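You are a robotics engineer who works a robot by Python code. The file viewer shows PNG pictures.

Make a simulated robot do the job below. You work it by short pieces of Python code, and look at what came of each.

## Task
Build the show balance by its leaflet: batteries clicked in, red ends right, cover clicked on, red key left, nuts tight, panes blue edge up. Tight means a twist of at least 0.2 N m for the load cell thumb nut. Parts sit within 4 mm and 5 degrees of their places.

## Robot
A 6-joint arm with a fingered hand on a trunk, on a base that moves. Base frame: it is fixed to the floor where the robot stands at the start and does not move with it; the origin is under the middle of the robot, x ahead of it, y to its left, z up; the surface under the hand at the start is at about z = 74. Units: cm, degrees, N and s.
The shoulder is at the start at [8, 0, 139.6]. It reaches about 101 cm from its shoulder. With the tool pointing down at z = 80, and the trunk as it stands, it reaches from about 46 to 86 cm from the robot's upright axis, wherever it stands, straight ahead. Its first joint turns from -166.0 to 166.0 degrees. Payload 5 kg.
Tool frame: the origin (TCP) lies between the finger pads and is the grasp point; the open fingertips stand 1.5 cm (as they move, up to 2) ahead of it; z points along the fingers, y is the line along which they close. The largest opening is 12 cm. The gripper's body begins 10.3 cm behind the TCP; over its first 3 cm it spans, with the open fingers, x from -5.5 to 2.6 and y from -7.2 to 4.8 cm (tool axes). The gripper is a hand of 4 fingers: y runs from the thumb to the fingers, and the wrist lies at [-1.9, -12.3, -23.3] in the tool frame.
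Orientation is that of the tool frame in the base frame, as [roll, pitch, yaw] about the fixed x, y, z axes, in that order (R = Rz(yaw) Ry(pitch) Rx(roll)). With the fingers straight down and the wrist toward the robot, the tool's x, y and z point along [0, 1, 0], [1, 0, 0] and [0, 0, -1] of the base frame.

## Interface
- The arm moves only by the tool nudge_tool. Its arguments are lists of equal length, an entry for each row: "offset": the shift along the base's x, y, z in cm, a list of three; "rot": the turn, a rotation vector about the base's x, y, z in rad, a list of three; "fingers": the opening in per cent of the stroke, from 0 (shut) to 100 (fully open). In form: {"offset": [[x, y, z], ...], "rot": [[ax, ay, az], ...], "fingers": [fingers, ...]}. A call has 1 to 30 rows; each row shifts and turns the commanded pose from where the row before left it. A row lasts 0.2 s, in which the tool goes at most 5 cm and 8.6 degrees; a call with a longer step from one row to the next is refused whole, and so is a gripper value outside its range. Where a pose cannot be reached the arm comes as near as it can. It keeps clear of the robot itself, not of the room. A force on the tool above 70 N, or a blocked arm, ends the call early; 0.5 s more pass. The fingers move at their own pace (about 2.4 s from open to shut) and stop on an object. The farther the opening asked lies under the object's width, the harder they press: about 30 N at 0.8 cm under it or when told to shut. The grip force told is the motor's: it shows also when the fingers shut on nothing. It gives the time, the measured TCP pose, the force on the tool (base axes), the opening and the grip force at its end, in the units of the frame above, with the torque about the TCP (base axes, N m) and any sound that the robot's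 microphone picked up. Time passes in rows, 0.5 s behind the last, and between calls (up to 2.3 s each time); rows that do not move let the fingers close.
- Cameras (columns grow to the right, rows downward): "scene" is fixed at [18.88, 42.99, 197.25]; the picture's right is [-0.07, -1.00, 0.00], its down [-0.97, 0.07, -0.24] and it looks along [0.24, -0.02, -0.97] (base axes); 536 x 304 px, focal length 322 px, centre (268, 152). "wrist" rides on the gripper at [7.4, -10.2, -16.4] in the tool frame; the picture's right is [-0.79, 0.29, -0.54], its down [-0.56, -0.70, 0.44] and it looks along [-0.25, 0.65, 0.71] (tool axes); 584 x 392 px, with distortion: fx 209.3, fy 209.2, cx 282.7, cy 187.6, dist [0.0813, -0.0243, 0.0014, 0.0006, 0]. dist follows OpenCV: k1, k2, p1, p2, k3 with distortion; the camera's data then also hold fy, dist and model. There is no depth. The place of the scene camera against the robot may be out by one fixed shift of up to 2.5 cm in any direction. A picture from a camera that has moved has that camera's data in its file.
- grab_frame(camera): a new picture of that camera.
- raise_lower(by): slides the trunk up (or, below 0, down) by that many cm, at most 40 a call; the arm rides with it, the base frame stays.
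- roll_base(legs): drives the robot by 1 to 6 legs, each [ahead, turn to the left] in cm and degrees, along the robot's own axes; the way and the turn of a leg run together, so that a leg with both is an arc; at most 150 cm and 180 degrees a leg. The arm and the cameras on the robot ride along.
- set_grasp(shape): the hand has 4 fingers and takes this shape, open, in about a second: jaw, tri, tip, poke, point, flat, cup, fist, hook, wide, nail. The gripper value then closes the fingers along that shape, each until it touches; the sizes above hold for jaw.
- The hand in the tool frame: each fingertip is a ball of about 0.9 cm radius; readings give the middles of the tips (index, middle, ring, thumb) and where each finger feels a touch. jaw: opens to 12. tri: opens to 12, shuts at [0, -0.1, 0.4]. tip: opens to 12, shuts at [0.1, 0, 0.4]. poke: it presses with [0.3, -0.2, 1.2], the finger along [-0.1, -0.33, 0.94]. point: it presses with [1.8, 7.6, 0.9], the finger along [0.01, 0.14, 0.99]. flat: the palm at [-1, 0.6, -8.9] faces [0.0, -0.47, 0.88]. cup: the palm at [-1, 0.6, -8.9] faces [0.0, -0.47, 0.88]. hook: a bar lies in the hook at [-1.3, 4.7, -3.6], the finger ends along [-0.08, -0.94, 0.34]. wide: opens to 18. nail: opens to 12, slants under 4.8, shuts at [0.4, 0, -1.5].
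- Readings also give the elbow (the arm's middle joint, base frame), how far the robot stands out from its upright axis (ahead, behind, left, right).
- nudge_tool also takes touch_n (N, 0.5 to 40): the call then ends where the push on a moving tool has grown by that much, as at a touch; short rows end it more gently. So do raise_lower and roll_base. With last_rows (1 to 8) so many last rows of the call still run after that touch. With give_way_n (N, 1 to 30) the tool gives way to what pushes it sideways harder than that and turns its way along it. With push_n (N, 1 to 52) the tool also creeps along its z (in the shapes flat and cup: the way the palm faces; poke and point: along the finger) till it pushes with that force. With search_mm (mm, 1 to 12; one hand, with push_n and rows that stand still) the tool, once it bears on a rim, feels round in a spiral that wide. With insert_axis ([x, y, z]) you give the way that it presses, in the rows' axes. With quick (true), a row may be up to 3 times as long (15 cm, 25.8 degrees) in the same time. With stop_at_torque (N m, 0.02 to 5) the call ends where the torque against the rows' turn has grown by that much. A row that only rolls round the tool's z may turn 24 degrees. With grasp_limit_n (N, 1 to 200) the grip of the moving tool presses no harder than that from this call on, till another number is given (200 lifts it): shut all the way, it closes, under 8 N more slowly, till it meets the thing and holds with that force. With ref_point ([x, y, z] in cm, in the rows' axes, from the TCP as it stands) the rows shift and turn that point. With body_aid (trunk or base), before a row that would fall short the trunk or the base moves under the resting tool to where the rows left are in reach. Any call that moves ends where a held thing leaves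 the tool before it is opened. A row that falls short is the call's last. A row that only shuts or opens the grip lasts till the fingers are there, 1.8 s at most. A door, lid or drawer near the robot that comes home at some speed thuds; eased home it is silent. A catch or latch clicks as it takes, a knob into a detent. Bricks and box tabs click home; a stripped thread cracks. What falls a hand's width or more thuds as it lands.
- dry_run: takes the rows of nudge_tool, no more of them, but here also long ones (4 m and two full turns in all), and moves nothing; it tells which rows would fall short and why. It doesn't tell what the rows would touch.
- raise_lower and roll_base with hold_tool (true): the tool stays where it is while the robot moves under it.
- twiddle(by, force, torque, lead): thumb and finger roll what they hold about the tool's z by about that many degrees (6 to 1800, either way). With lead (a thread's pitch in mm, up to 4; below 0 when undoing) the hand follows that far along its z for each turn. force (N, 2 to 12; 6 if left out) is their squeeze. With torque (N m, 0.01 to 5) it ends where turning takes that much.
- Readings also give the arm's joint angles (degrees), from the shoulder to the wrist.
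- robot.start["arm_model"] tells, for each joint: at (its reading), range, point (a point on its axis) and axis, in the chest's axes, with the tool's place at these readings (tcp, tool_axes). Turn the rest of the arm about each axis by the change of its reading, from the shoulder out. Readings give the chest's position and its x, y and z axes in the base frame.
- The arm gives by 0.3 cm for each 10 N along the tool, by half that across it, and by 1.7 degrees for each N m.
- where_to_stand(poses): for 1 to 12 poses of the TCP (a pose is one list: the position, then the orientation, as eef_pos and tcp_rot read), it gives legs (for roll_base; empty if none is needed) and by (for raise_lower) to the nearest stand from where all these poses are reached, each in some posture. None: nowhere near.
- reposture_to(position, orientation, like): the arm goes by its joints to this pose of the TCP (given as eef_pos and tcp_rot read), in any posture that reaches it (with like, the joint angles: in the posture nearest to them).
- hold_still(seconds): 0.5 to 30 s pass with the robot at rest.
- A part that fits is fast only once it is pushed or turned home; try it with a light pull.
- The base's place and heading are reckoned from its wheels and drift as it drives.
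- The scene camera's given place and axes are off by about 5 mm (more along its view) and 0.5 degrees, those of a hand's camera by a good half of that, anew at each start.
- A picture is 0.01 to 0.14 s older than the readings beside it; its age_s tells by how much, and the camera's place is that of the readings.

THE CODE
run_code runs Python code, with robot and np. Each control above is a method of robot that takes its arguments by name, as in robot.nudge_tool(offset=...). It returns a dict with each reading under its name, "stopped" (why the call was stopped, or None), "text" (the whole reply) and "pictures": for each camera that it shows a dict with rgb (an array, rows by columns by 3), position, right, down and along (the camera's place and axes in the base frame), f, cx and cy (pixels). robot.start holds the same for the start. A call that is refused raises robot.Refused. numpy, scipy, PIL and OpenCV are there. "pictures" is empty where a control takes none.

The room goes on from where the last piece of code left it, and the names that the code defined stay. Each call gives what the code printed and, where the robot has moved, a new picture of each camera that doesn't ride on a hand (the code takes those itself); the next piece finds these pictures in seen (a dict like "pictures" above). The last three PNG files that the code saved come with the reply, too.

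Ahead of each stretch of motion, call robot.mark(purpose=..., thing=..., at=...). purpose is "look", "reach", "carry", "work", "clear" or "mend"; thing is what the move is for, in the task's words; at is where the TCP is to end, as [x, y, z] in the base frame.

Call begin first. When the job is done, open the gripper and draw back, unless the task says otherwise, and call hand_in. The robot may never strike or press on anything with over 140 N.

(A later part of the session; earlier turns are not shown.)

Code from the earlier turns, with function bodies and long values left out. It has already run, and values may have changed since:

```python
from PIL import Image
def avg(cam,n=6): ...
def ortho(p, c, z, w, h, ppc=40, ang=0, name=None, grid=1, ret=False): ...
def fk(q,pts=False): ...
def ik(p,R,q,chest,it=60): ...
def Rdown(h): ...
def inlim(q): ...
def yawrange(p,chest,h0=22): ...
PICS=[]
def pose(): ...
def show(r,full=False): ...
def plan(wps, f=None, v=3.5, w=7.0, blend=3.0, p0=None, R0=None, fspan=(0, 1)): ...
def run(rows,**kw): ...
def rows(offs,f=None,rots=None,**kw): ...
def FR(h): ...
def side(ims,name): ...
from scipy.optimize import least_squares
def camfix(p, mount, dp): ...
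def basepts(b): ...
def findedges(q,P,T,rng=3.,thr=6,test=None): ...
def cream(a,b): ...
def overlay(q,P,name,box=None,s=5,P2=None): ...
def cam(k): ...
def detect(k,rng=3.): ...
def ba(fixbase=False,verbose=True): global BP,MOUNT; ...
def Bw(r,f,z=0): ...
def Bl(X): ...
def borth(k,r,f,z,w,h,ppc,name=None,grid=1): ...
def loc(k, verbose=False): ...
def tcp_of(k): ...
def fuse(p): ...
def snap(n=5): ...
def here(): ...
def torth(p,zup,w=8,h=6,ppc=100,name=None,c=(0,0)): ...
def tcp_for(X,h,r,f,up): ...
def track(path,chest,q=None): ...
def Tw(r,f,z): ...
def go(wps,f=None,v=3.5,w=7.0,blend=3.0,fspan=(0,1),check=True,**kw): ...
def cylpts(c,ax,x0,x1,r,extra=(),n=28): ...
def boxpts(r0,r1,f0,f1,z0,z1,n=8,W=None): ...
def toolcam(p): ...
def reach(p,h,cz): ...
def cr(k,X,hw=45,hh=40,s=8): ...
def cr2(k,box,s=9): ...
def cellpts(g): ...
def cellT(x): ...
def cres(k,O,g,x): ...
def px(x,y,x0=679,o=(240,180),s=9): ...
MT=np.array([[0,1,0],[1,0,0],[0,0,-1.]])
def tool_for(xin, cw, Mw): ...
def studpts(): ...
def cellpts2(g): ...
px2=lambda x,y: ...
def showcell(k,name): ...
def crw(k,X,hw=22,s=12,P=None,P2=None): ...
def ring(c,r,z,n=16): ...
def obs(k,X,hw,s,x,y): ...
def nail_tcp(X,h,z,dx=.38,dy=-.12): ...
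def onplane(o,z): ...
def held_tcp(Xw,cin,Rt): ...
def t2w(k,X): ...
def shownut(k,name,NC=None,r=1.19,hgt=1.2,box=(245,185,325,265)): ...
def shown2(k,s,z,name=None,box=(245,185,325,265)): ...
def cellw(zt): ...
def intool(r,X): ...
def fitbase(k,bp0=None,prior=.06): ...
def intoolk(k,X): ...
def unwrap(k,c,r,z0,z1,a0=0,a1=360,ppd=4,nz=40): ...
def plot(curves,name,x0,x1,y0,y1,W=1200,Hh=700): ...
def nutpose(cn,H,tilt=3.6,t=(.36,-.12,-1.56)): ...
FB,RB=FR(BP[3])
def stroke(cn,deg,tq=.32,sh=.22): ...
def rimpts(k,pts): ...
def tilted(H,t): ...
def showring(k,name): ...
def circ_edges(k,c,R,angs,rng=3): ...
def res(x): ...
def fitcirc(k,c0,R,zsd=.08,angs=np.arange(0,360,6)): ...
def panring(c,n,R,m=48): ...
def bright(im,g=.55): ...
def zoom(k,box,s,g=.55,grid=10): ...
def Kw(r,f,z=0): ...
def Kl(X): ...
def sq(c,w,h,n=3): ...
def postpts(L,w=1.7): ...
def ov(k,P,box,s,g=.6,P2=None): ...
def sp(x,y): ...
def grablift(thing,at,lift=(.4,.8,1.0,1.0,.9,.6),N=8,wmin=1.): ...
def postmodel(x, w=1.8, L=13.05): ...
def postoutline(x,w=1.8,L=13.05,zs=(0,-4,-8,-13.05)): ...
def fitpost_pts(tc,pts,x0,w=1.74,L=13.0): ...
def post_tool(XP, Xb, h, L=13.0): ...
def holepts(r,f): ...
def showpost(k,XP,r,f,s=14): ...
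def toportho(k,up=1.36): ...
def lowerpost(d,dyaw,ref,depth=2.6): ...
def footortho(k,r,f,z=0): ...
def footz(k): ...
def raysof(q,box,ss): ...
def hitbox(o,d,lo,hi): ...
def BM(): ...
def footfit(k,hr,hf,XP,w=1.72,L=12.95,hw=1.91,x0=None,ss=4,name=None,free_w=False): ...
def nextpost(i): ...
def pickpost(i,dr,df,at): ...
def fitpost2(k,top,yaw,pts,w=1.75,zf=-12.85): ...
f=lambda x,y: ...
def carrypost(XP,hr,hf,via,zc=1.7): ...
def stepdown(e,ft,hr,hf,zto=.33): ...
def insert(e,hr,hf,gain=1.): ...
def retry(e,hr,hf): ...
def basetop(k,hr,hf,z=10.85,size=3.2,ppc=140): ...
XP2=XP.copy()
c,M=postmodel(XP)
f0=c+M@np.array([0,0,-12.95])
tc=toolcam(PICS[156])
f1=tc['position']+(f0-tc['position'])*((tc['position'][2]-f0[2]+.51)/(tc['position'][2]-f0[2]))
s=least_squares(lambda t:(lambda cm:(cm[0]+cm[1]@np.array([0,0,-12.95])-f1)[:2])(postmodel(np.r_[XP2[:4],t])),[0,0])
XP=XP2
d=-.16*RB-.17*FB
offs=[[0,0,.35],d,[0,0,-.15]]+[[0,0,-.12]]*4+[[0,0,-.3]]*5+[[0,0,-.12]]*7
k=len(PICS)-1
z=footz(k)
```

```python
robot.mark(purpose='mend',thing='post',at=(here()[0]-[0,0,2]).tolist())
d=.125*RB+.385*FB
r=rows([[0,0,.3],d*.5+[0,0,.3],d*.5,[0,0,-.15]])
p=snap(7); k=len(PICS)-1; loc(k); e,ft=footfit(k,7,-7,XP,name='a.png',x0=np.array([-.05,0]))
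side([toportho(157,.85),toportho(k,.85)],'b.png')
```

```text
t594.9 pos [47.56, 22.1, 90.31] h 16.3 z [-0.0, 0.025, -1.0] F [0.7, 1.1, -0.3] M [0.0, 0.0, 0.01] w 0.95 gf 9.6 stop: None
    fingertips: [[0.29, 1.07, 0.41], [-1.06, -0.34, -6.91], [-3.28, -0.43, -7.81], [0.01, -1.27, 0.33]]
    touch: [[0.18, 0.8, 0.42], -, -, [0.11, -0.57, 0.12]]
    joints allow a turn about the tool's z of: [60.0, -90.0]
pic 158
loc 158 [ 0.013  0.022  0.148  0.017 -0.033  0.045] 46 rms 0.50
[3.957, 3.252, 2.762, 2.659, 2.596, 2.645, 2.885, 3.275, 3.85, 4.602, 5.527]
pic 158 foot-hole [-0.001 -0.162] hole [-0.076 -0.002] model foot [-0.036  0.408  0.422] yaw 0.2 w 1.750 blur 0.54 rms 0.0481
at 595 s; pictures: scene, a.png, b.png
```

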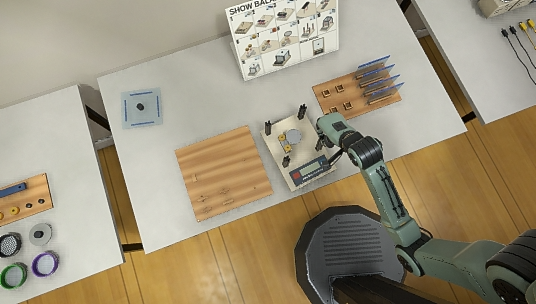

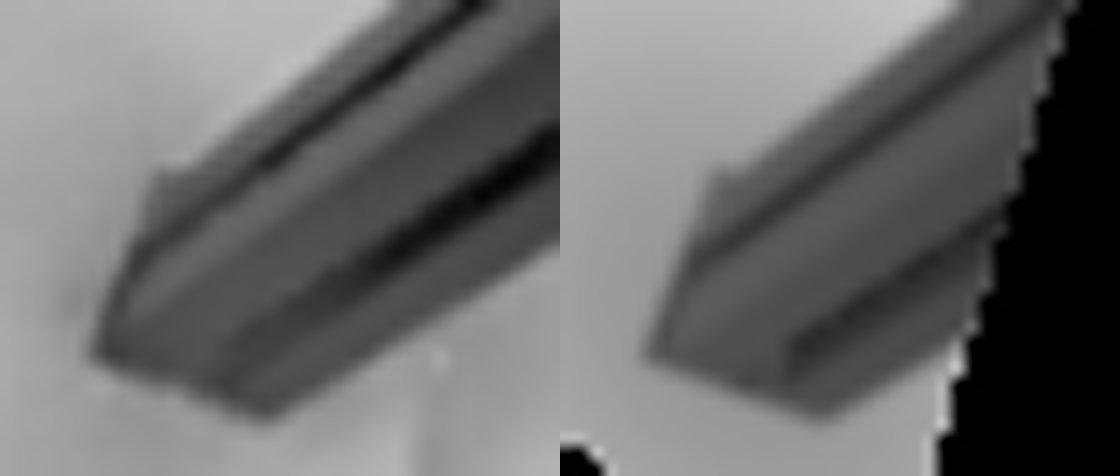

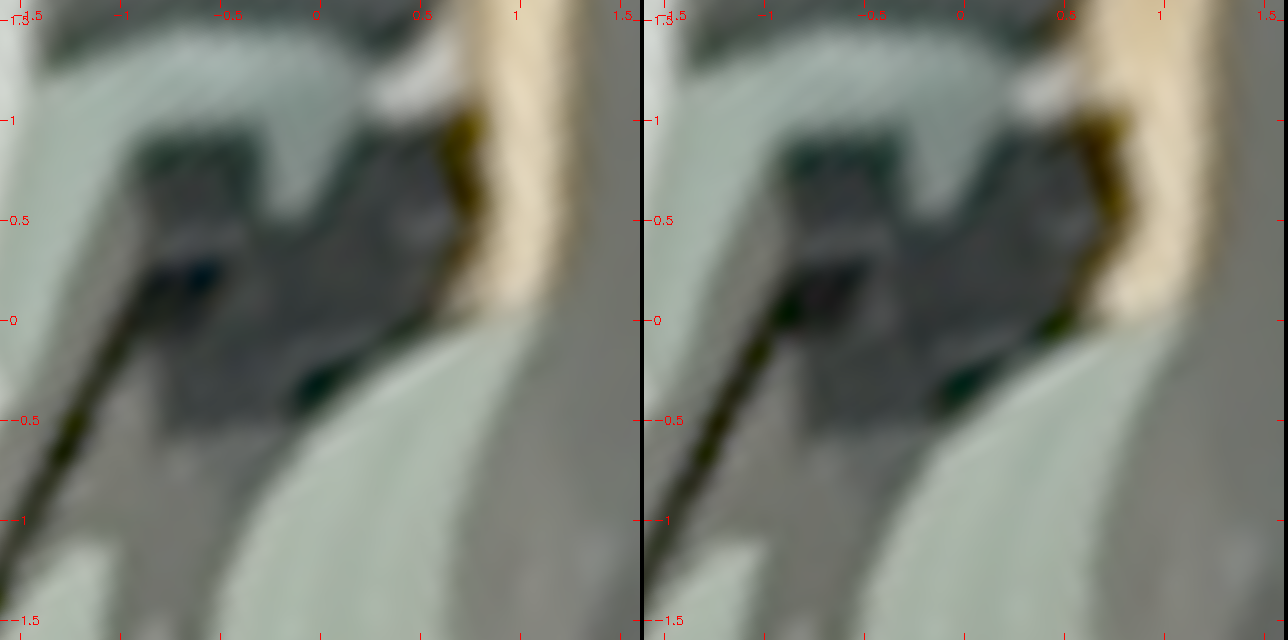

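```python
d=.08*FB-.01*RB
offs=[d+[0,0,-.08]]+[[0,0,-.13]]*6+[-.09*FB+[0,0,-.28]]*4+[[0,0,-.12]]*7
r=rows(offs,touch_n=4)
p=snap(); k=len(PICS)-1; loc(k); z=footz(k); print('foot z',z)
if z>-.5: footfit(k,7,-7,XP,name='a.png',x0=np.array([-.05,0]))
else: side([showpost(k,XP,7,-7,9)],'a.png')
```

```text
t596.9 pos [47.76, 22.12, 89.98] h 16.3 z [-0.0, 0.025, -1.0] F [0.3, 0.4, 1.4] M [0.02, -0.03, 0.03] w 0.96 gf 9.8 stop: stopped in row 7: the force on the tool changed by as much as was asked; the commanded pose now lies on the row's line, as far along as the tool got
    fingertips: [[0.29, 1.07, 0.41], [-1.06, -0.34, -6.91], [-3.28, -0.43, -7.81], [0.07, -1.13, 0.13]]
    touch: [[0.23, 0.82, 0.39], -, -, [0.1, -0.63, 0.1]]
    joints allow a turn about the tool's z of: [70.0, -100.0]
    stopped in row 7: the force on the tool changed by as much as was asked; the commanded pose now lies on the row's line, as far along as the tool got
pic 159
loc 159 [-0.049 -0.019  0.007  0.004 -0.009 -0.088] 42 rms 0.44
foot z -0.1137337281559212
[6.342, 5.184, 4.149, 3.474, 3.341, 3.334, 3.4, 3.542, 3.811, 4.175, 4.739]
pic 159 foot-hole [ 0.    -0.043] hole [-0.049 -0.009] model foot [-0.041  0.516 -0.114] yaw 0.0 w 1.750 blur 0.54 rms 0.0550
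at 597 s; pictures: scene, a.png
```

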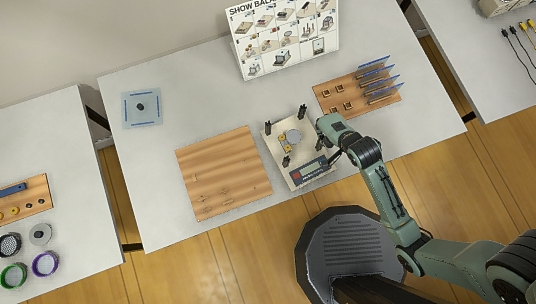

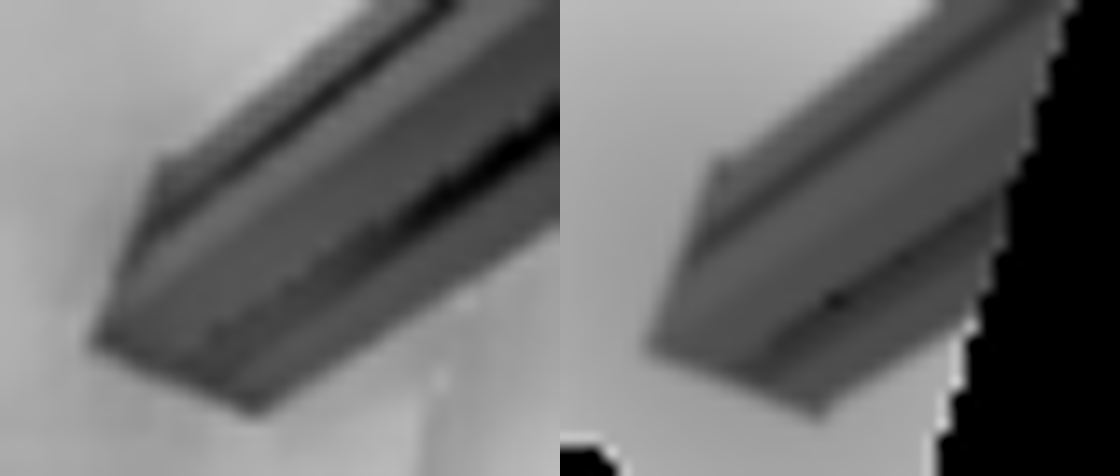

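```python
import inspect
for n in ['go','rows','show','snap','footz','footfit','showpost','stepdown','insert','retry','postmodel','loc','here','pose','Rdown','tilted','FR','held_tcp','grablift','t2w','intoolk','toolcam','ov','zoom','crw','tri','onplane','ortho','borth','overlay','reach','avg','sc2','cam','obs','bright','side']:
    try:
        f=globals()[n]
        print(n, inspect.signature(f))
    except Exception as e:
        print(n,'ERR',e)
print(XP)
print(here())
print(len(PICS))
```

```text
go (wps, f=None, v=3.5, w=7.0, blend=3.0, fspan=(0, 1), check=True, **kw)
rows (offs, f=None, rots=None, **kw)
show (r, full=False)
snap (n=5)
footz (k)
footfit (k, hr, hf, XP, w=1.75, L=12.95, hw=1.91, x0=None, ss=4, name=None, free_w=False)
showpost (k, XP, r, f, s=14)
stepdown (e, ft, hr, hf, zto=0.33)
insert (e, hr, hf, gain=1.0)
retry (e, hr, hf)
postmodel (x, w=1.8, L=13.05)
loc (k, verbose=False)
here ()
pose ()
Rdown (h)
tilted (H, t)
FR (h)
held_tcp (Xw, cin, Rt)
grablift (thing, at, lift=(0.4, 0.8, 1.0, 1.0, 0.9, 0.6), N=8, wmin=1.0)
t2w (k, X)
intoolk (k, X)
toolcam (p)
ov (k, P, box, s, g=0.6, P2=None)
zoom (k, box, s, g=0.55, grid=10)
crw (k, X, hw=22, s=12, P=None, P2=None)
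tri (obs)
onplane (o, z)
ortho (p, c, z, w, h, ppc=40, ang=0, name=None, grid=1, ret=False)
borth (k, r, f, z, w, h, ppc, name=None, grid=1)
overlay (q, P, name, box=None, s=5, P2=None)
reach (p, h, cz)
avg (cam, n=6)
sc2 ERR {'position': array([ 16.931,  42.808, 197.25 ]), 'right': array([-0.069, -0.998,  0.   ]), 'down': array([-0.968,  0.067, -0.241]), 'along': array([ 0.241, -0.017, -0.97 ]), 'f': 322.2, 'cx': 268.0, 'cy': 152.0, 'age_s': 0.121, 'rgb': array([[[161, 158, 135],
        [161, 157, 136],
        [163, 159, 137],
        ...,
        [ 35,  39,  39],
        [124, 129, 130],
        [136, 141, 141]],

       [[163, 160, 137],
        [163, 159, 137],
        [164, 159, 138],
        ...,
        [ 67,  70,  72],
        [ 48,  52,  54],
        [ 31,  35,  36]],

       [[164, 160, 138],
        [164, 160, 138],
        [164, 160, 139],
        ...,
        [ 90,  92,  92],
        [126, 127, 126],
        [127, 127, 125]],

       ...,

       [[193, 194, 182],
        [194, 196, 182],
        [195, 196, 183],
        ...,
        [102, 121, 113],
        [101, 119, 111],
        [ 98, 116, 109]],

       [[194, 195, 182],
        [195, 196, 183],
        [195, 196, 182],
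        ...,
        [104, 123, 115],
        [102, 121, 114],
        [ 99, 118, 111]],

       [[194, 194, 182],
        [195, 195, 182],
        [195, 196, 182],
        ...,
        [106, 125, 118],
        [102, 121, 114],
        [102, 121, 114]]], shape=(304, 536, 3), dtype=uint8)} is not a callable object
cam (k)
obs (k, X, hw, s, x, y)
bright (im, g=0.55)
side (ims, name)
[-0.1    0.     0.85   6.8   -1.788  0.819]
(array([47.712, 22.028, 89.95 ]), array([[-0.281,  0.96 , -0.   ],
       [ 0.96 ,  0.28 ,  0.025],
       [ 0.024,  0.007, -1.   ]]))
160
at 597 s; pictures: none, as the robot has not moved
```

```python
k=snap(6)
print(k)
try:
    print(loc(k))
except Exception as e: print('loc',e)
print('footz',footz(k))
try:
    showpost(k,XP,7,-7)
except Exception as e: print('sp',e)
try:
    print(footfit(k,7,-7,XP,name='ff.png'))
except Exception as e: print('ff',e)
from PIL import Image
Image.fromarray(PICS[k]['rgb']).resize((1168,784)).save('w.png')
```

```text
pic 160
{'position': array([ 35.918,  25.834, 106.427]), 'right': array([ 0.499, -0.689,  0.526]), 'down': array([-0.512, -0.724, -0.462]), 'along': array([ 0.699, -0.039, -0.715]), 'f': 209.3, 'cx': 282.7, 'cy': 187.6, 'fy': 209.2, 'dist': array([ 0.081, -0.024,  0.001,  0.001,  0.   ]), 'model': 'radial', 'age_s': 0.116, 'rgb': array([[[175, 147,  93],
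        [173, 147,  95],
        [167, 146, 100],
        ...,
        [182, 190, 172],
        [182, 190, 172],
        [183, 190, 173]],

       [[174, 146,  92],
        [174, 147,  94],
        [172, 148,  98],
        ...,
        [182, 190, 172],
        [183, 190, 172],
        [183, 190, 173]],

       [[172, 144,  90],
        [173, 145,  92],
        [172, 146,  94],
        ...,
        [182, 190, 172],
        [182, 190, 172],
        [183, 190, 172]],

       ...,

       [[134, 113,  66],
        [134, 114,  66],
        [135, 115,  67],
        ...,
        [ 16,  13,   6],
        [ 17,  14,   6],
        [ 17,  14,   6]],

       [[134, 113,  66],
        [134, 113,  66],
        [135, 114,  66],
        ...,
        [ 16,  14,   6],
        [ 16,  14,   6],
        [ 16,  14,   6]],

       [[134, 113,  66],
        [135, 114,  66],
        [135, 114,  66],
        ...,
        [ 17,  14,   6],
        [ 16,  14,   6],
        [ 15,  13,   6]]], shape=(392, 584, 3), dtype=uint8), 'tp': array([47.762, 22.046, 89.943]), 'tR': array([[-0.281,  0.96 , -0.   ],
       [ 0.96 ,  0.28 ,  0.025],
       [ 0.024,  0.007, -1.   ]]), 'tips': [[0.29, 1.07, 0.41], [-1.06, -0.34, -6.91], [-3.28, -0.43, -7.81], [0.07, -1.13, 0.13]], 'tp0': array([47.76, 22.12, 89.98]), 'pos0': array([ 35.92,  25.76, 106.39])}
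loc unhashable type: 'dict'
Traceback (most recent call last):
  File "code196", line 6, in <module>
    print('footz',footz(k))
                  ~~~~~^^^
  File "code168", line 4, in footz
    def footz(k): c,M=postmodel(XP); return Bl(t2w(k,c+M@np.array([0,0,-12.95])))[2]
                                               ~~~^^^^^^^^^^^^^^^^^^^^^^^^^^^^^^
  File "code106", line 9, in t2w
    p=PICS[k]; d=DP.get(k,np.zeros(6)); return p['tp']+d[:3]+(Rot.from_rotvec(np.radians(d[3:])).as_matrix()@p['tR']@MT@np.asarray(X).T).T
      ~~~~^^^
TypeError: list indices must be integers or slices, not dict
at 597 s; pictures: none, as the robot has not moved
```

```python
k=len(PICS)-1
print(loc(k))
print('footz',footz(k))
showpost(k,XP,7,-7)
print(footfit(k,7,-7,XP,name='ff.png'))
from PIL import Image
Image.fromarray(PICS[k]['rgb']).resize((1168,784)).save('w.png')
```

```text
loc 160 [-0.051 -0.019  0.006  0.005 -0.012 -0.092] 42 rms 0.43
{'position': array([ 35.899,  25.866, 106.736]), 'right': array([ 0.5  , -0.686,  0.529]), 'down': array([-0.512, -0.726, -0.458]), 'along': array([ 0.698, -0.042, -0.714]), 'f': 209.3, 'cx': 282.7, 'cy': 187.6, 'fy': 209.2, 'dist': array([ 0.081, -0.024,  0.001,  0.001,  0.   ]), 'model': 'radial', 'age_s': 0.116, 'rgb': array([[[175, 147,  93],
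        [173, 147,  95],
        [167, 146, 100],
        ...,
        [182, 190, 172],
        [182, 190, 172],
        [183, 190, 173]],

       [[174, 146,  92],
        [174, 147,  94],
        [172, 148,  98],
        ...,
        [182, 190, 172],
        [183, 190, 172],
        [183, 190, 173]],

       [[172, 144,  90],
        [173, 145,  92],
        [172, 146,  94],
        ...,
        [182, 190, 172],
        [182, 190, 172],
        [183, 190, 172]],

       ...,

       [[134, 113,  66],
        [134, 114,  66],
        [135, 115,  67],
        ...,
        [ 16,  13,   6],
        [ 17,  14,   6],
        [ 17,  14,   6]],

       [[134, 113,  66],
        [134, 113,  66],
        [135, 114,  66],
        ...,
        [ 16,  14,   6],
        [ 16,  14,   6],
        [ 16,  14,   6]],

       [[134, 113,  66],
        [135, 114,  66],
        [135, 114,  66],
        ...,
        [ 17,  14,   6],
        [ 16,  14,   6],
        [ 15,  13,   6]]], shape=(392, 584, 3), dtype=uint8), 'tp': array([47.762, 22.046, 89.943]), 'tR': array([[-0.281,  0.96 , -0.   ],
       [ 0.96 ,  0.28 ,  0.025],
       [ 0.024,  0.007, -1.   ]]), 'tips': [[0.29, 1.07, 0.41], [-1.06, -0.34, -6.91], [-3.28, -0.43, -7.81], [0.07, -1.13, 0.13]], 'tp0': array([47.76, 22.12, 89.98]), 'pos0': array([ 35.92,  25.76, 106.39])}
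footz -0.11426468964307901
foot [ 6.959 -6.485 -0.164]
[5.309, 5.322, 5.059, 4.825, 4.698, 4.673, 4.804, 5.113, 5.661, 6.304, 7.087]
pic 160 foot-hole [ 0.004 -0.037] hole [-0.046 -0.007] model foot [-0.041  0.515 -0.114] yaw 0.0 w 1.750 blur 0.54 rms 0.0524
(array([ 0.004, -0.037]), array([-0.041,  0.515, -0.114]))
at 597 s; pictures: ff.png, w.png
```

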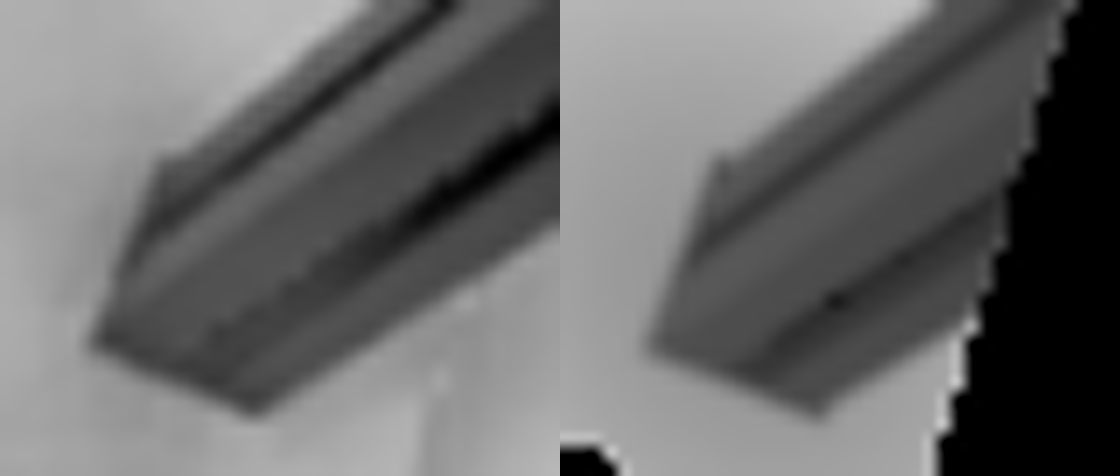

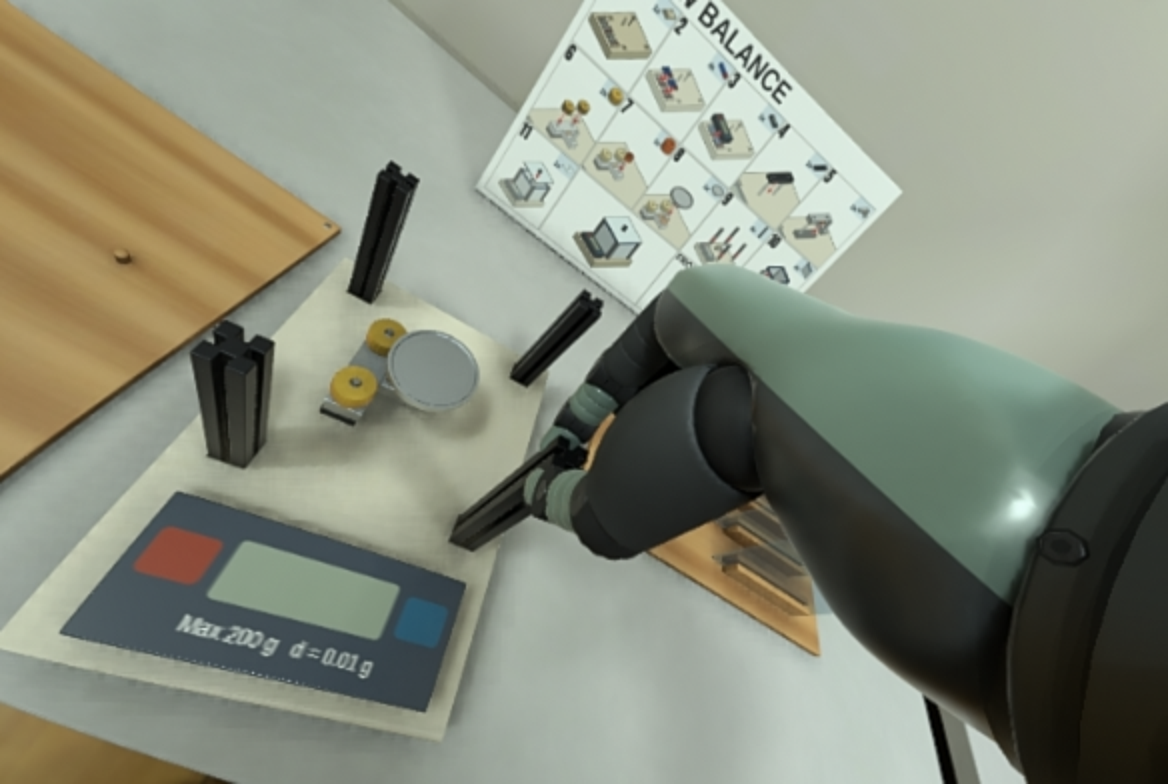

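```python
c,M=postmodel(XP)
top=Bl(t2w(k,c)); ftm=Bl(t2w(k,c+M@np.array([0,0,-12.95])))
print(top,ftm, Bl(here()[0]))
foot=np.array([6.958,-7.044,-0.11])
ax=(top-foot); ax/=np.linalg.norm(ax); print(ax,np.degrees(ax[:2]))
P=[]
for t in np.linspace(0,1,14):
    p=foot+(top-foot)*t
    for a,b in [(-1,-1),(-1,1),(1,-1)]:
        P.append(Bw(p[0]+a*0.875,p[1]+b*0.875,p[2]))
ov(k,np.array(P),(215,200,315,285),12)
print(robot.hold_still.__doc__ if hasattr(robot.hold_still,'__doc__') else '')
import dis
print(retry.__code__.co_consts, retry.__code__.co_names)
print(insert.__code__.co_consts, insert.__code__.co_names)
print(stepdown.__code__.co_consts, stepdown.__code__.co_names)
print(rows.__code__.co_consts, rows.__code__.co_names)
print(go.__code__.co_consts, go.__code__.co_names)
```

```text
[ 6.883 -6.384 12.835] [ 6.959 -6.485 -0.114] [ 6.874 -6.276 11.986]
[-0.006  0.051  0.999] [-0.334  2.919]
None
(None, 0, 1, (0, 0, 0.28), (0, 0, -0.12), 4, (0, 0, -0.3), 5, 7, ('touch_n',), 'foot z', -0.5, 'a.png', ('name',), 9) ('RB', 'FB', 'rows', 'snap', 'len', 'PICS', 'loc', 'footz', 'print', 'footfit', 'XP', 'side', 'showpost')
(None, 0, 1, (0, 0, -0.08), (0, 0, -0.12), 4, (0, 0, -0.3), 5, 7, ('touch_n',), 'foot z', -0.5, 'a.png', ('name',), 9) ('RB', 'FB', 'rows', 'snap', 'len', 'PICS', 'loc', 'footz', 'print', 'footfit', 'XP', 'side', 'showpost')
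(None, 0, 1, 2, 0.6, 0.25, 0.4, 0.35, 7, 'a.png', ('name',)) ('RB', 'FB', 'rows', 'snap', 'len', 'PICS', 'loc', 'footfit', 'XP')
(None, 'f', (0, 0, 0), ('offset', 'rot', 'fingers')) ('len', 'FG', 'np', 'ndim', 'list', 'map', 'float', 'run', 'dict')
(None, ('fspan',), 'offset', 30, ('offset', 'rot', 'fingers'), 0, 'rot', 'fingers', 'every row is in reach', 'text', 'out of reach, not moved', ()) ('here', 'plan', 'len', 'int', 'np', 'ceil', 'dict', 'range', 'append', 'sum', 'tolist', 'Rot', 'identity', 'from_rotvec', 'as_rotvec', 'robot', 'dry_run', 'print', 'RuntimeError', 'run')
at 597 s; pictures: none, as the robot has not moved
```

```python
im=ov(k,np.array(P),(215,200,315,285),12)
print(type(im))
side([im],'a.png')
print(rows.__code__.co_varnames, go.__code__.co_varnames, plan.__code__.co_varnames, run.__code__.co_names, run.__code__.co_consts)
```

```text
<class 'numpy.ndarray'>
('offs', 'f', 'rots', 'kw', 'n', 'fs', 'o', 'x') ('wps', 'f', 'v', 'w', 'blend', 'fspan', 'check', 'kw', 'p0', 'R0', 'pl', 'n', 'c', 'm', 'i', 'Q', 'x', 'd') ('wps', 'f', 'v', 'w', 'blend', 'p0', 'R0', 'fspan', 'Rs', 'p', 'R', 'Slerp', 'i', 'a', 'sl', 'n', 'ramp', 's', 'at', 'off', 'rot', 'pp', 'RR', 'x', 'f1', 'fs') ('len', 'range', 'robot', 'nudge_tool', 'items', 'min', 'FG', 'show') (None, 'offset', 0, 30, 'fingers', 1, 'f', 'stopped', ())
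at 597 s; pictures: a.png
```

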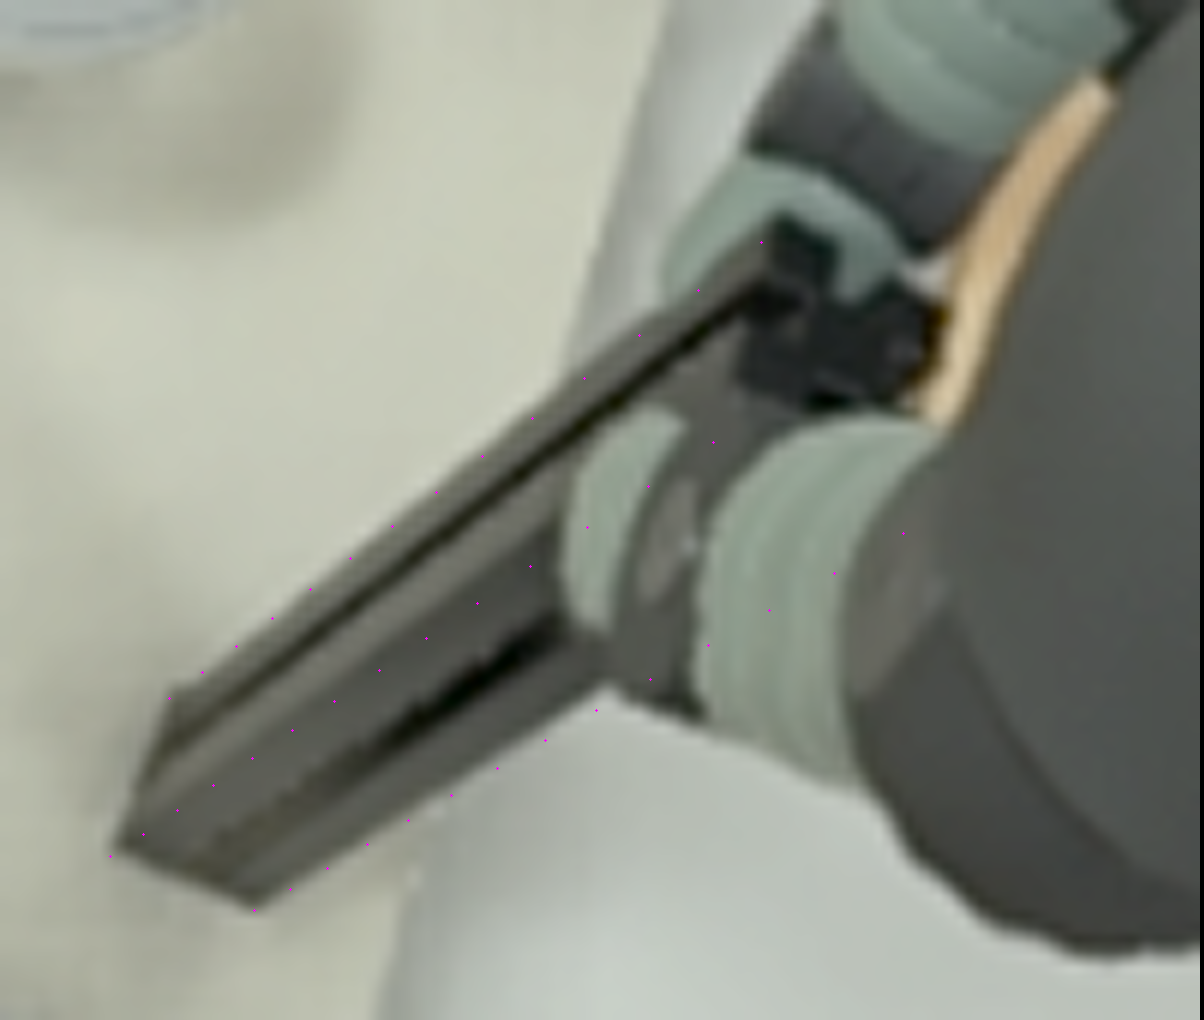

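```python
r=robot.hold_still(seconds=1.0)
print(r['text'])
print(r.keys())
```

```text
time_s: 597.9
eef_pos: [47.76, 22.12, 89.99]
tcp_rot: [179.6, -1.4, 106.3]
force: [0.0, 0.2, 0.9]
mean force: [0.04, 0.19, 0.45]
moment: [0.02, 0.0, -0.02]
grip_width: 0.96
grasp_force: 9.7
shape: tip
fingertips: [[0.19, 1.03, 0.39], [-1.06, -0.34, -6.91], [-3.28, -0.43, -7.81], [0.09, -1.27, 0.31]]
touch: [[0.19, 0.84, 0.42], -, -, [0.1, -0.54, 0.06]]
joint angles: [-29.5, -3.9, 0.0, 123.0, -6.9, -82.2, 12.3]
elbow: [8.99, 0.66, 100.0]
trunk travel left (down, up): [-68.7, 15.3]
robot x, y, heading: [0.11, 0.06, 0.2]
stands out: [53.4, 29.6, 33.8, 33.8]
chest position: [-0.02, -0.0, 140.91]
chest axes: [[1.0, 0.0, 0.0], [0.0, 1.0, 0.0], [0.0, 0.0, 1.0]]
dict_keys(['stopped', 'text', 'time_s', 'eef_pos', 'tcp_rot', 'force', 'mean force', 'moment', 'grip_width', 'grasp_force', 'shape', 'fingertips', 'touch', 'joint angles', 'elbow', 'trunk travel left (down, up)', 'robot x, y, heading', 'stands out', 'chest position', 'chest axes', 'pictures'])
at 598 s; pictures: scene
```

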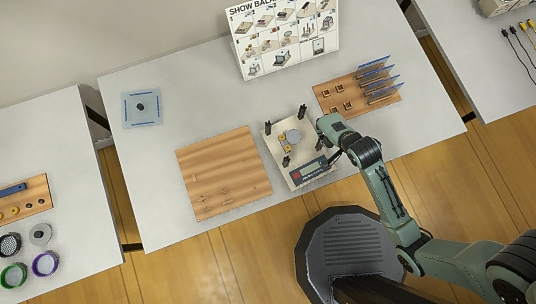

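```python
robot.mark(purpose='carry',thing='fourth post',at=[47.3,21.9,88.1])
d=0.07*FB+np.array([0,0,0.03])
r=rows([d,d,d,(0,0,0)],0)
snap(7);k=len(PICS)-1
loc(k);print('footz',footz(k))
footfit(k,7,-7,XP,name='ff.png');
```

```text
t598.8 pos [47.89, 22.33, 90.04] h 16.4 z [0.0, 0.024, -1.0] F [-0.4, 0.1, -1.2] M [0.01, 0.02, 0.0] w 0.95 gf 9.4 stop: None
    fingertips: [[0.19, 1.03, 0.39], [-1.06, -0.34, -6.91], [-3.28, -0.43, -7.81], [0.09, -1.27, 0.31]]
    touch: [[0.11, 0.82, 0.37], -, -, [0.05, -0.56, 0.08]]
    joints allow a turn about the tool's z of: [70.0, -100.0]
pic 161
loc 161 [-0.021 -0.075 -0.065 -0.043 -0.003 -0.004] 44 rms 0.38
footz -0.07454771775579161
[7.993, 7.726, 7.298, 6.867, 6.505, 6.214, 6.14, 6.226, 6.453, 6.882, 7.364]
pic 161 foot-hole [0.051 0.055] hole [-0.047 -0.01 ] model foot [-0.065  0.652 -0.075] yaw 0.2 w 1.750 blur 0.53 rms 0.0503
at 599 s; pictures: scene, ff.png
```

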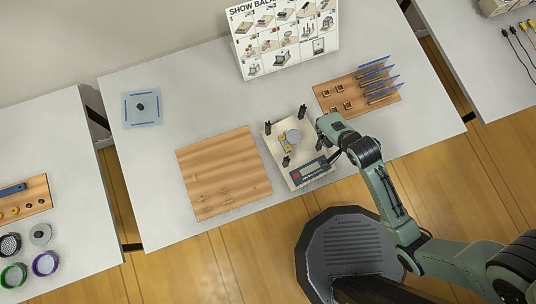

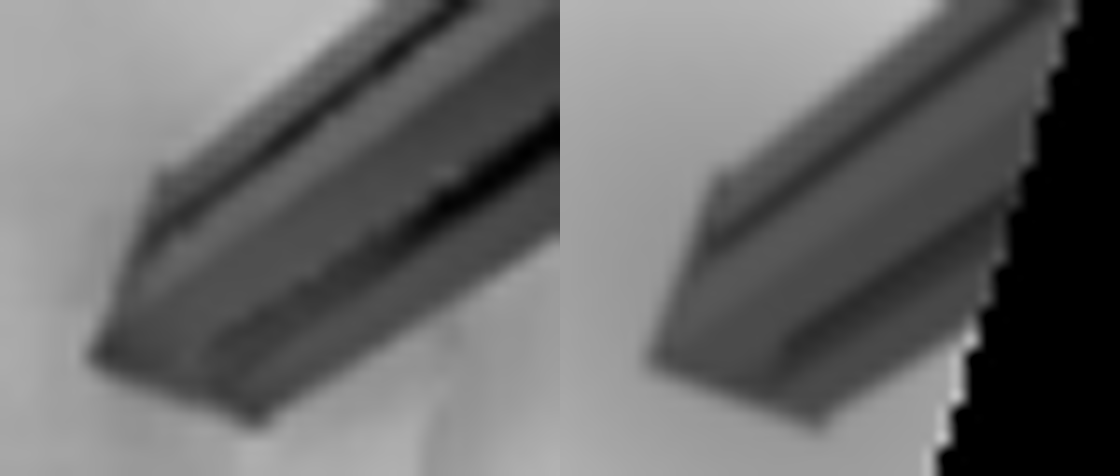

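```python
dz=lambda z:np.array([0,0,z],float)
offs=[dz(-0.12)]*3+[dz(-0.3)-0.13*FB]*5+[dz(-0.2)]*2
r=rows(offs,0,touch_n=5)
snap(7);k=len(PICS)-1
loc(k);print('footz',footz(k))
c,M=postmodel(XP);print(Bl(t2w(k,c)))
Image.fromarray(PICS[k]['rgb'][130:330,180:380]).resize((1000,1000),Image.BICUBIC).save('w.png')
```

```text
t601.3 pos [47.32, 21.87, 87.73] h 16.3 z [0.004, 0.025, -1.0] F [-0.4, -0.7, 2.4] M [0.03, -0.07, 0.01] w 0.95 gf 10.4 stop: None
    fingertips: [[0.24, 1.24, 0.46], [-1.06, -0.34, -6.91], [-3.28, -0.43, -7.81], [0.02, -1.45, 0.3]]
    touch: [[0.19, 0.94, 0.44], -, -, [0.02, -0.88, 0.29]]
    joints allow a turn about the tool's z of: [70.0, -100.0]
pic 162
loc 162 [ 0.004 -0.086  0.125 -0.011  0.003 -0.084] 41 rms 0.51
footz -2.1622269877237983
[ 6.969 -6.851 10.787]
at 601 s; pictures: scene, w.png
```

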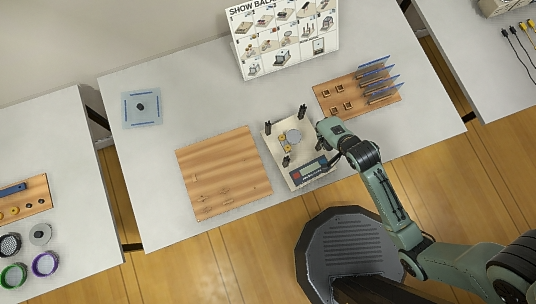

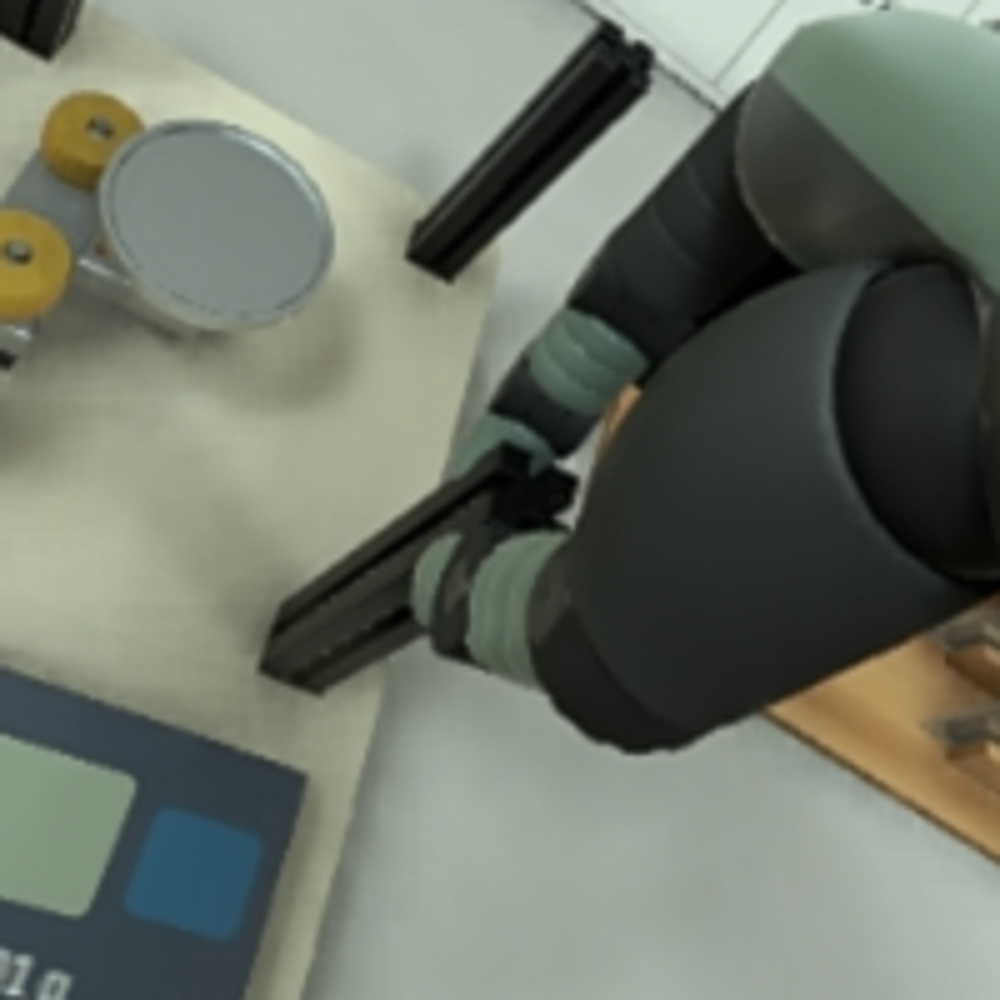

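```python
from PIL import ImageDraw
from scipy.spatial.transform import Rotation as Rot
import cv2
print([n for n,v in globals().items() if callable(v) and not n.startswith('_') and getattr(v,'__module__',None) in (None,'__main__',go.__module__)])
print(MT, toolcam(PICS[k])['position'])
def outline_tool(t,W=13.1,H=10.9,top=0.85,dx=0):
    # pane in tool frame, hand tilted by t (deg) about tool y so that the camera side goes down
    pts=[]
    cs=[(-W/2+dx,-top),(W/2+dx,-top),(W/2+dx,H-top),(-W/2+dx,H-top),(-W/2+dx,-top)]
    for (a,b),(c_,d) in zip(cs[:-1],cs[1:]):
        for s in np.linspace(0,1,30):
            x=a+(c_-a)*s; z=b+(d-b)*s
            tt=np.radians(t)
            pts.append([x*np.cos(tt)+z*np.sin(tt),0,-x*np.sin(tt)+z*np.cos(tt)])
    return np.array(pts)
p=PICS[k]
ims=[]
for t in (0,15,30):
    X=p['tp']+(p['tR']@outline_tool(t).T).T
    ims.append(ov(k,X,(120,100,420,392),2))
side(ims,'a.png')
```

```text
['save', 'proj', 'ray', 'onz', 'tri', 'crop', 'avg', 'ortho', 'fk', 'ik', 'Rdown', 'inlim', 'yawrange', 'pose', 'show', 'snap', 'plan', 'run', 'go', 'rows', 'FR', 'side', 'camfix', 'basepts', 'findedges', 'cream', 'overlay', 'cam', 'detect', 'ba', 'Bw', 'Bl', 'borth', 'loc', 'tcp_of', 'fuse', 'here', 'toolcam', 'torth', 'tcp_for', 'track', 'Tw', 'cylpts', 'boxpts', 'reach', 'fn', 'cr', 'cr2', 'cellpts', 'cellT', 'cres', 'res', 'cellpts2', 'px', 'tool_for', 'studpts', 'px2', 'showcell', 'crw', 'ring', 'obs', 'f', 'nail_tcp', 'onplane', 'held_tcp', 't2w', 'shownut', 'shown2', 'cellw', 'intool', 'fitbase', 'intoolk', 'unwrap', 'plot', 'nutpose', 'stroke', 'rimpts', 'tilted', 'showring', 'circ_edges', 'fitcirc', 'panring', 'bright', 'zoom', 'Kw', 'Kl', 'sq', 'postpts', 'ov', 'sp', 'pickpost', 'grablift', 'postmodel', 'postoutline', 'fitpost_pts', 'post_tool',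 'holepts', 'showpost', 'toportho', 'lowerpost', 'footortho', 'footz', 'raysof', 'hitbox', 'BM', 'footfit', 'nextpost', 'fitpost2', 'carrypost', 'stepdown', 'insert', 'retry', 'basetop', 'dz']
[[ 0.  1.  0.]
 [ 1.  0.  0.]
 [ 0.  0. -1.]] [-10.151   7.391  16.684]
at 601 s; pictures: a.png
```

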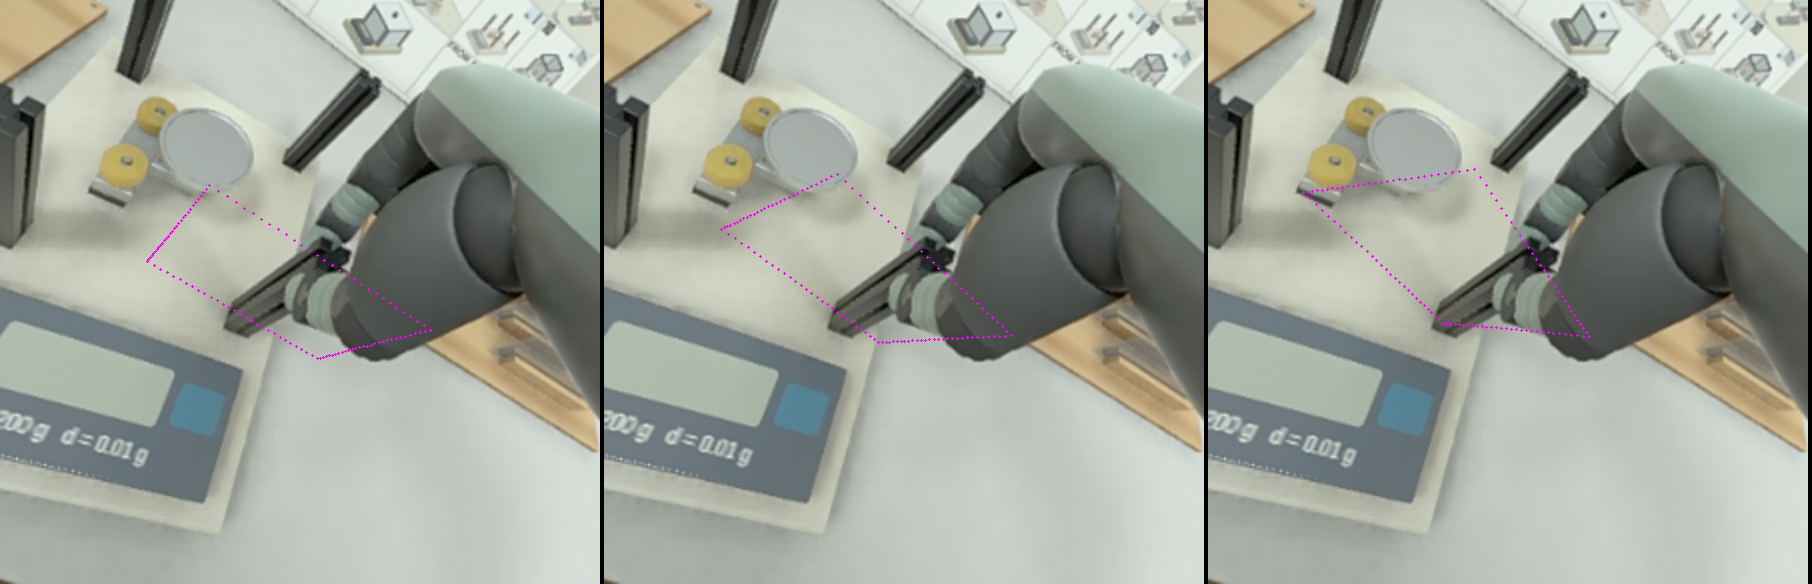

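```python
p0,R0=here()
robot.mark(purpose='clear',thing='fourth post',at=(p0+dz(3.6)).round(1).tolist())
r=rows([dz(0),dz(0),dz(0)],[15,24,26])
r=rows([dz(0.4),dz(0.9),dz(1.2),dz(1.1)],26)
snap(5);k1=len(PICS)-1
tgt=Kw(14.45,-6.3,0); tgt[2]=90.0
robot.mark(purpose='reach',thing='first pane',at=tgt.round(1).tolist())
p0,R0=here()
r=go([(p0+(tgt-p0)*0.3+dz(1.5),Rdown(17)),(tgt,Rdown(17))],f=16,v=3.5)
snap(7);k=len(PICS)-1
Image.fromarray(PICS[k]['rgb']).resize((1168,784),Image.BICUBIC).save('w.png')
Image.fromarray(PICS[k1]['rgb']).resize((1168,784),Image.BICUBIC).save('w1.png')
```

```text
t603.3 pos [47.24, 21.89, 87.6] h 16.3 z [0.002, 0.024, -1.0] F [-0.2, 1.0, -0.1] M [0.0, 0.02, 0.01] w 3.11 gf 0.1 stop: None
    mean force: [-0.17, 0.03, 0.67]
    fingertips: [[0.18, 2.37, 0.53], [-1.14, -0.4, -5.69], [-3.34, -0.76, -6.7], [0.02, -2.51, 0.2]]
    joints allow a turn about the tool's z of: [70.0, -100.0]
t604.6 pos [47.35, 21.87, 91.15] h 16.3 z [0.002, 0.024, -1.0] F [-1.2, -0.4, -0.6] M [0.0, -0.03, 0.03] w 3.17 gf 0.1 stop: None
    fingertips: [[0.18, 2.37, 0.53], [-1.1, -0.28, -5.63], [-3.34, -0.76, -6.7], [0.02, -2.51, 0.2]]
    joints allow a turn about the tool's z of: [60.0, -90.0]
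pic 163
t607.5 pos [66.0, -5.66, 89.9] h 17.0 z [-0.003, 0.004, -1.0] F [0.0, -0.3, -0.2] M [-0.01, -0.02, 0.02] w 2.11 gf 0.1 stop: None
    fingertips: [[0.27, 1.75, 0.49], [-1.1, -0.28, -5.63], [-3.32, -0.92, -6.54], [-0.09, -2.01, 0.37]]
    joints allow a turn about the tool's z of: [120.0, -120.0]
pic 164
at 607 s; pictures: scene, w.png, w1.png
```

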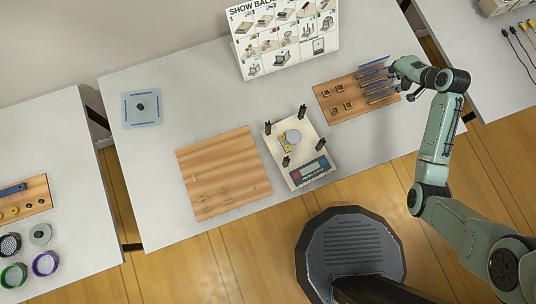

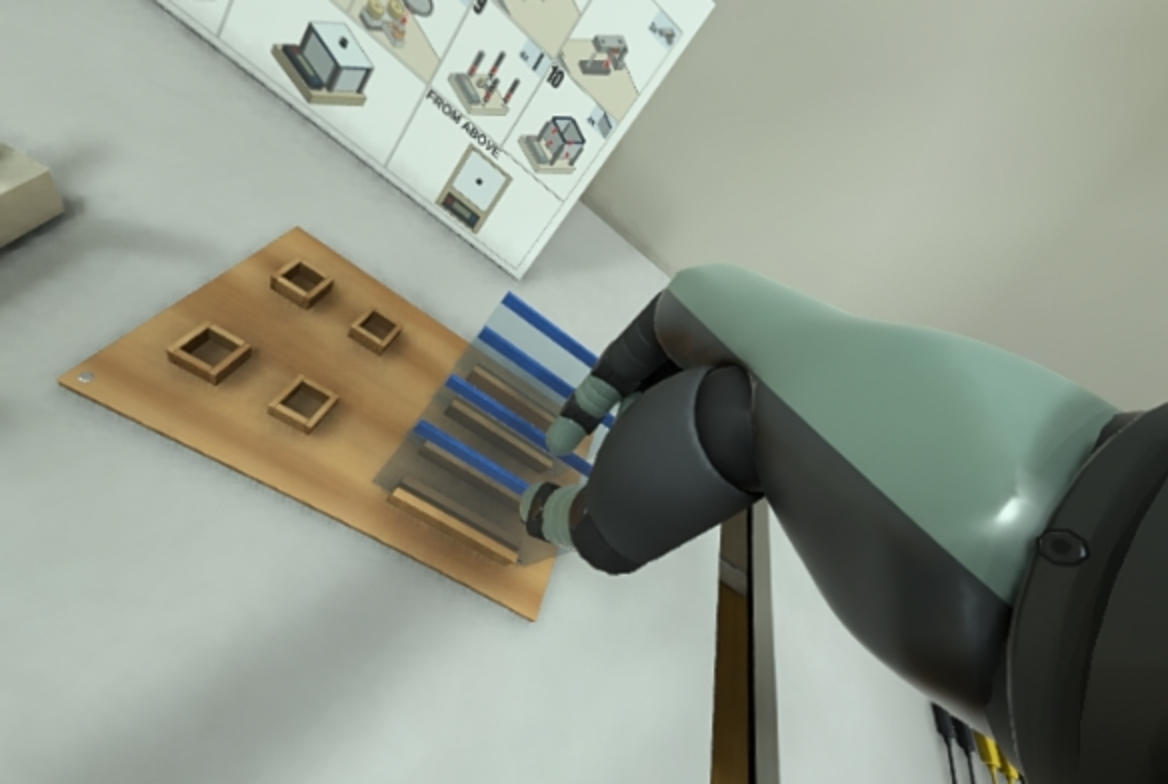

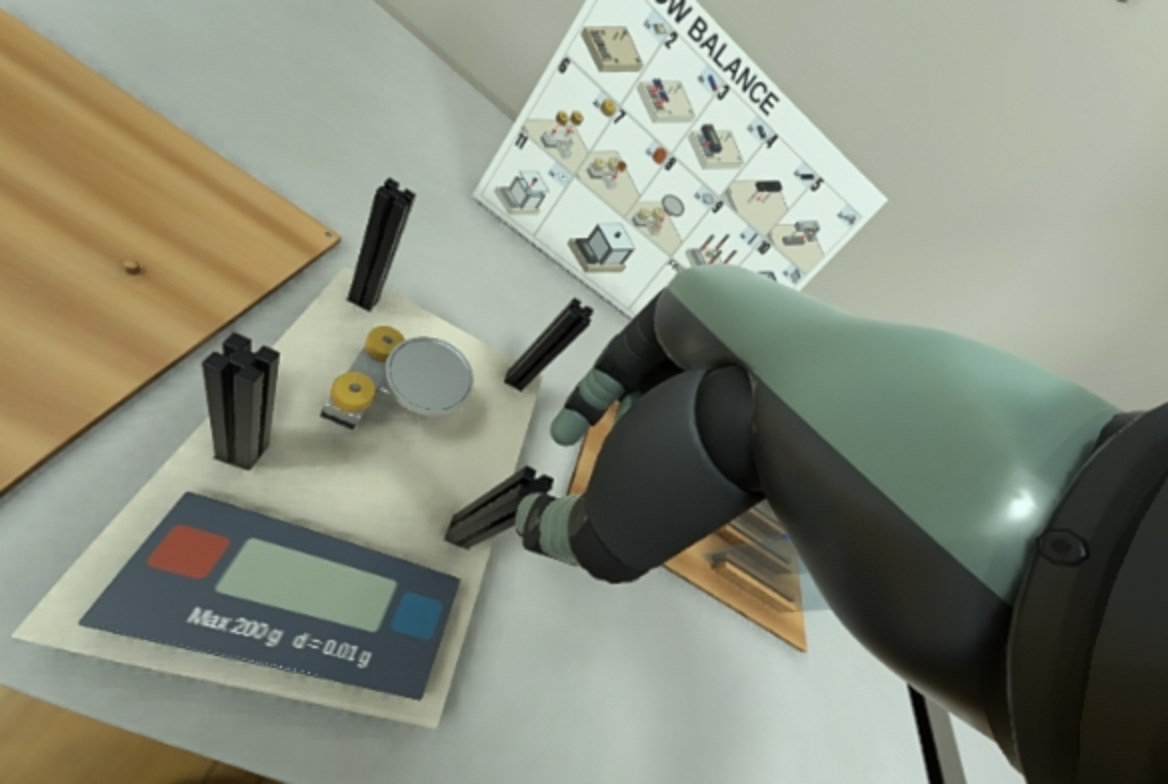

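```python
def panepts(r,ft,fb,z0=0.0,W=13.1,H=10.9,n=20):
    cs=[Kw(r-W/2,fb,z0),Kw(r+W/2,fb,z0),Kw(r+W/2,ft,z0+H),Kw(r-W/2,ft,z0+H)]
    return np.array([a+(b-a)*s for a,b in zip(cs,cs[1:]+cs[:1]) for s in np.linspace(0,1,n,endpoint=False)])
P=np.vstack([panepts(14.45,f,fb) for f,fb in [(-6.3,-6),(-2.5,-2),(1.85,2),(5.8,6)]])
side([ov(k,P,(175,135,315,295),7)],'a.png')
side([zoom(k,(175,195,295,295),10,g=0.8)],'b.png')
```

```text
at 607 s; pictures: a.png, b.png
```

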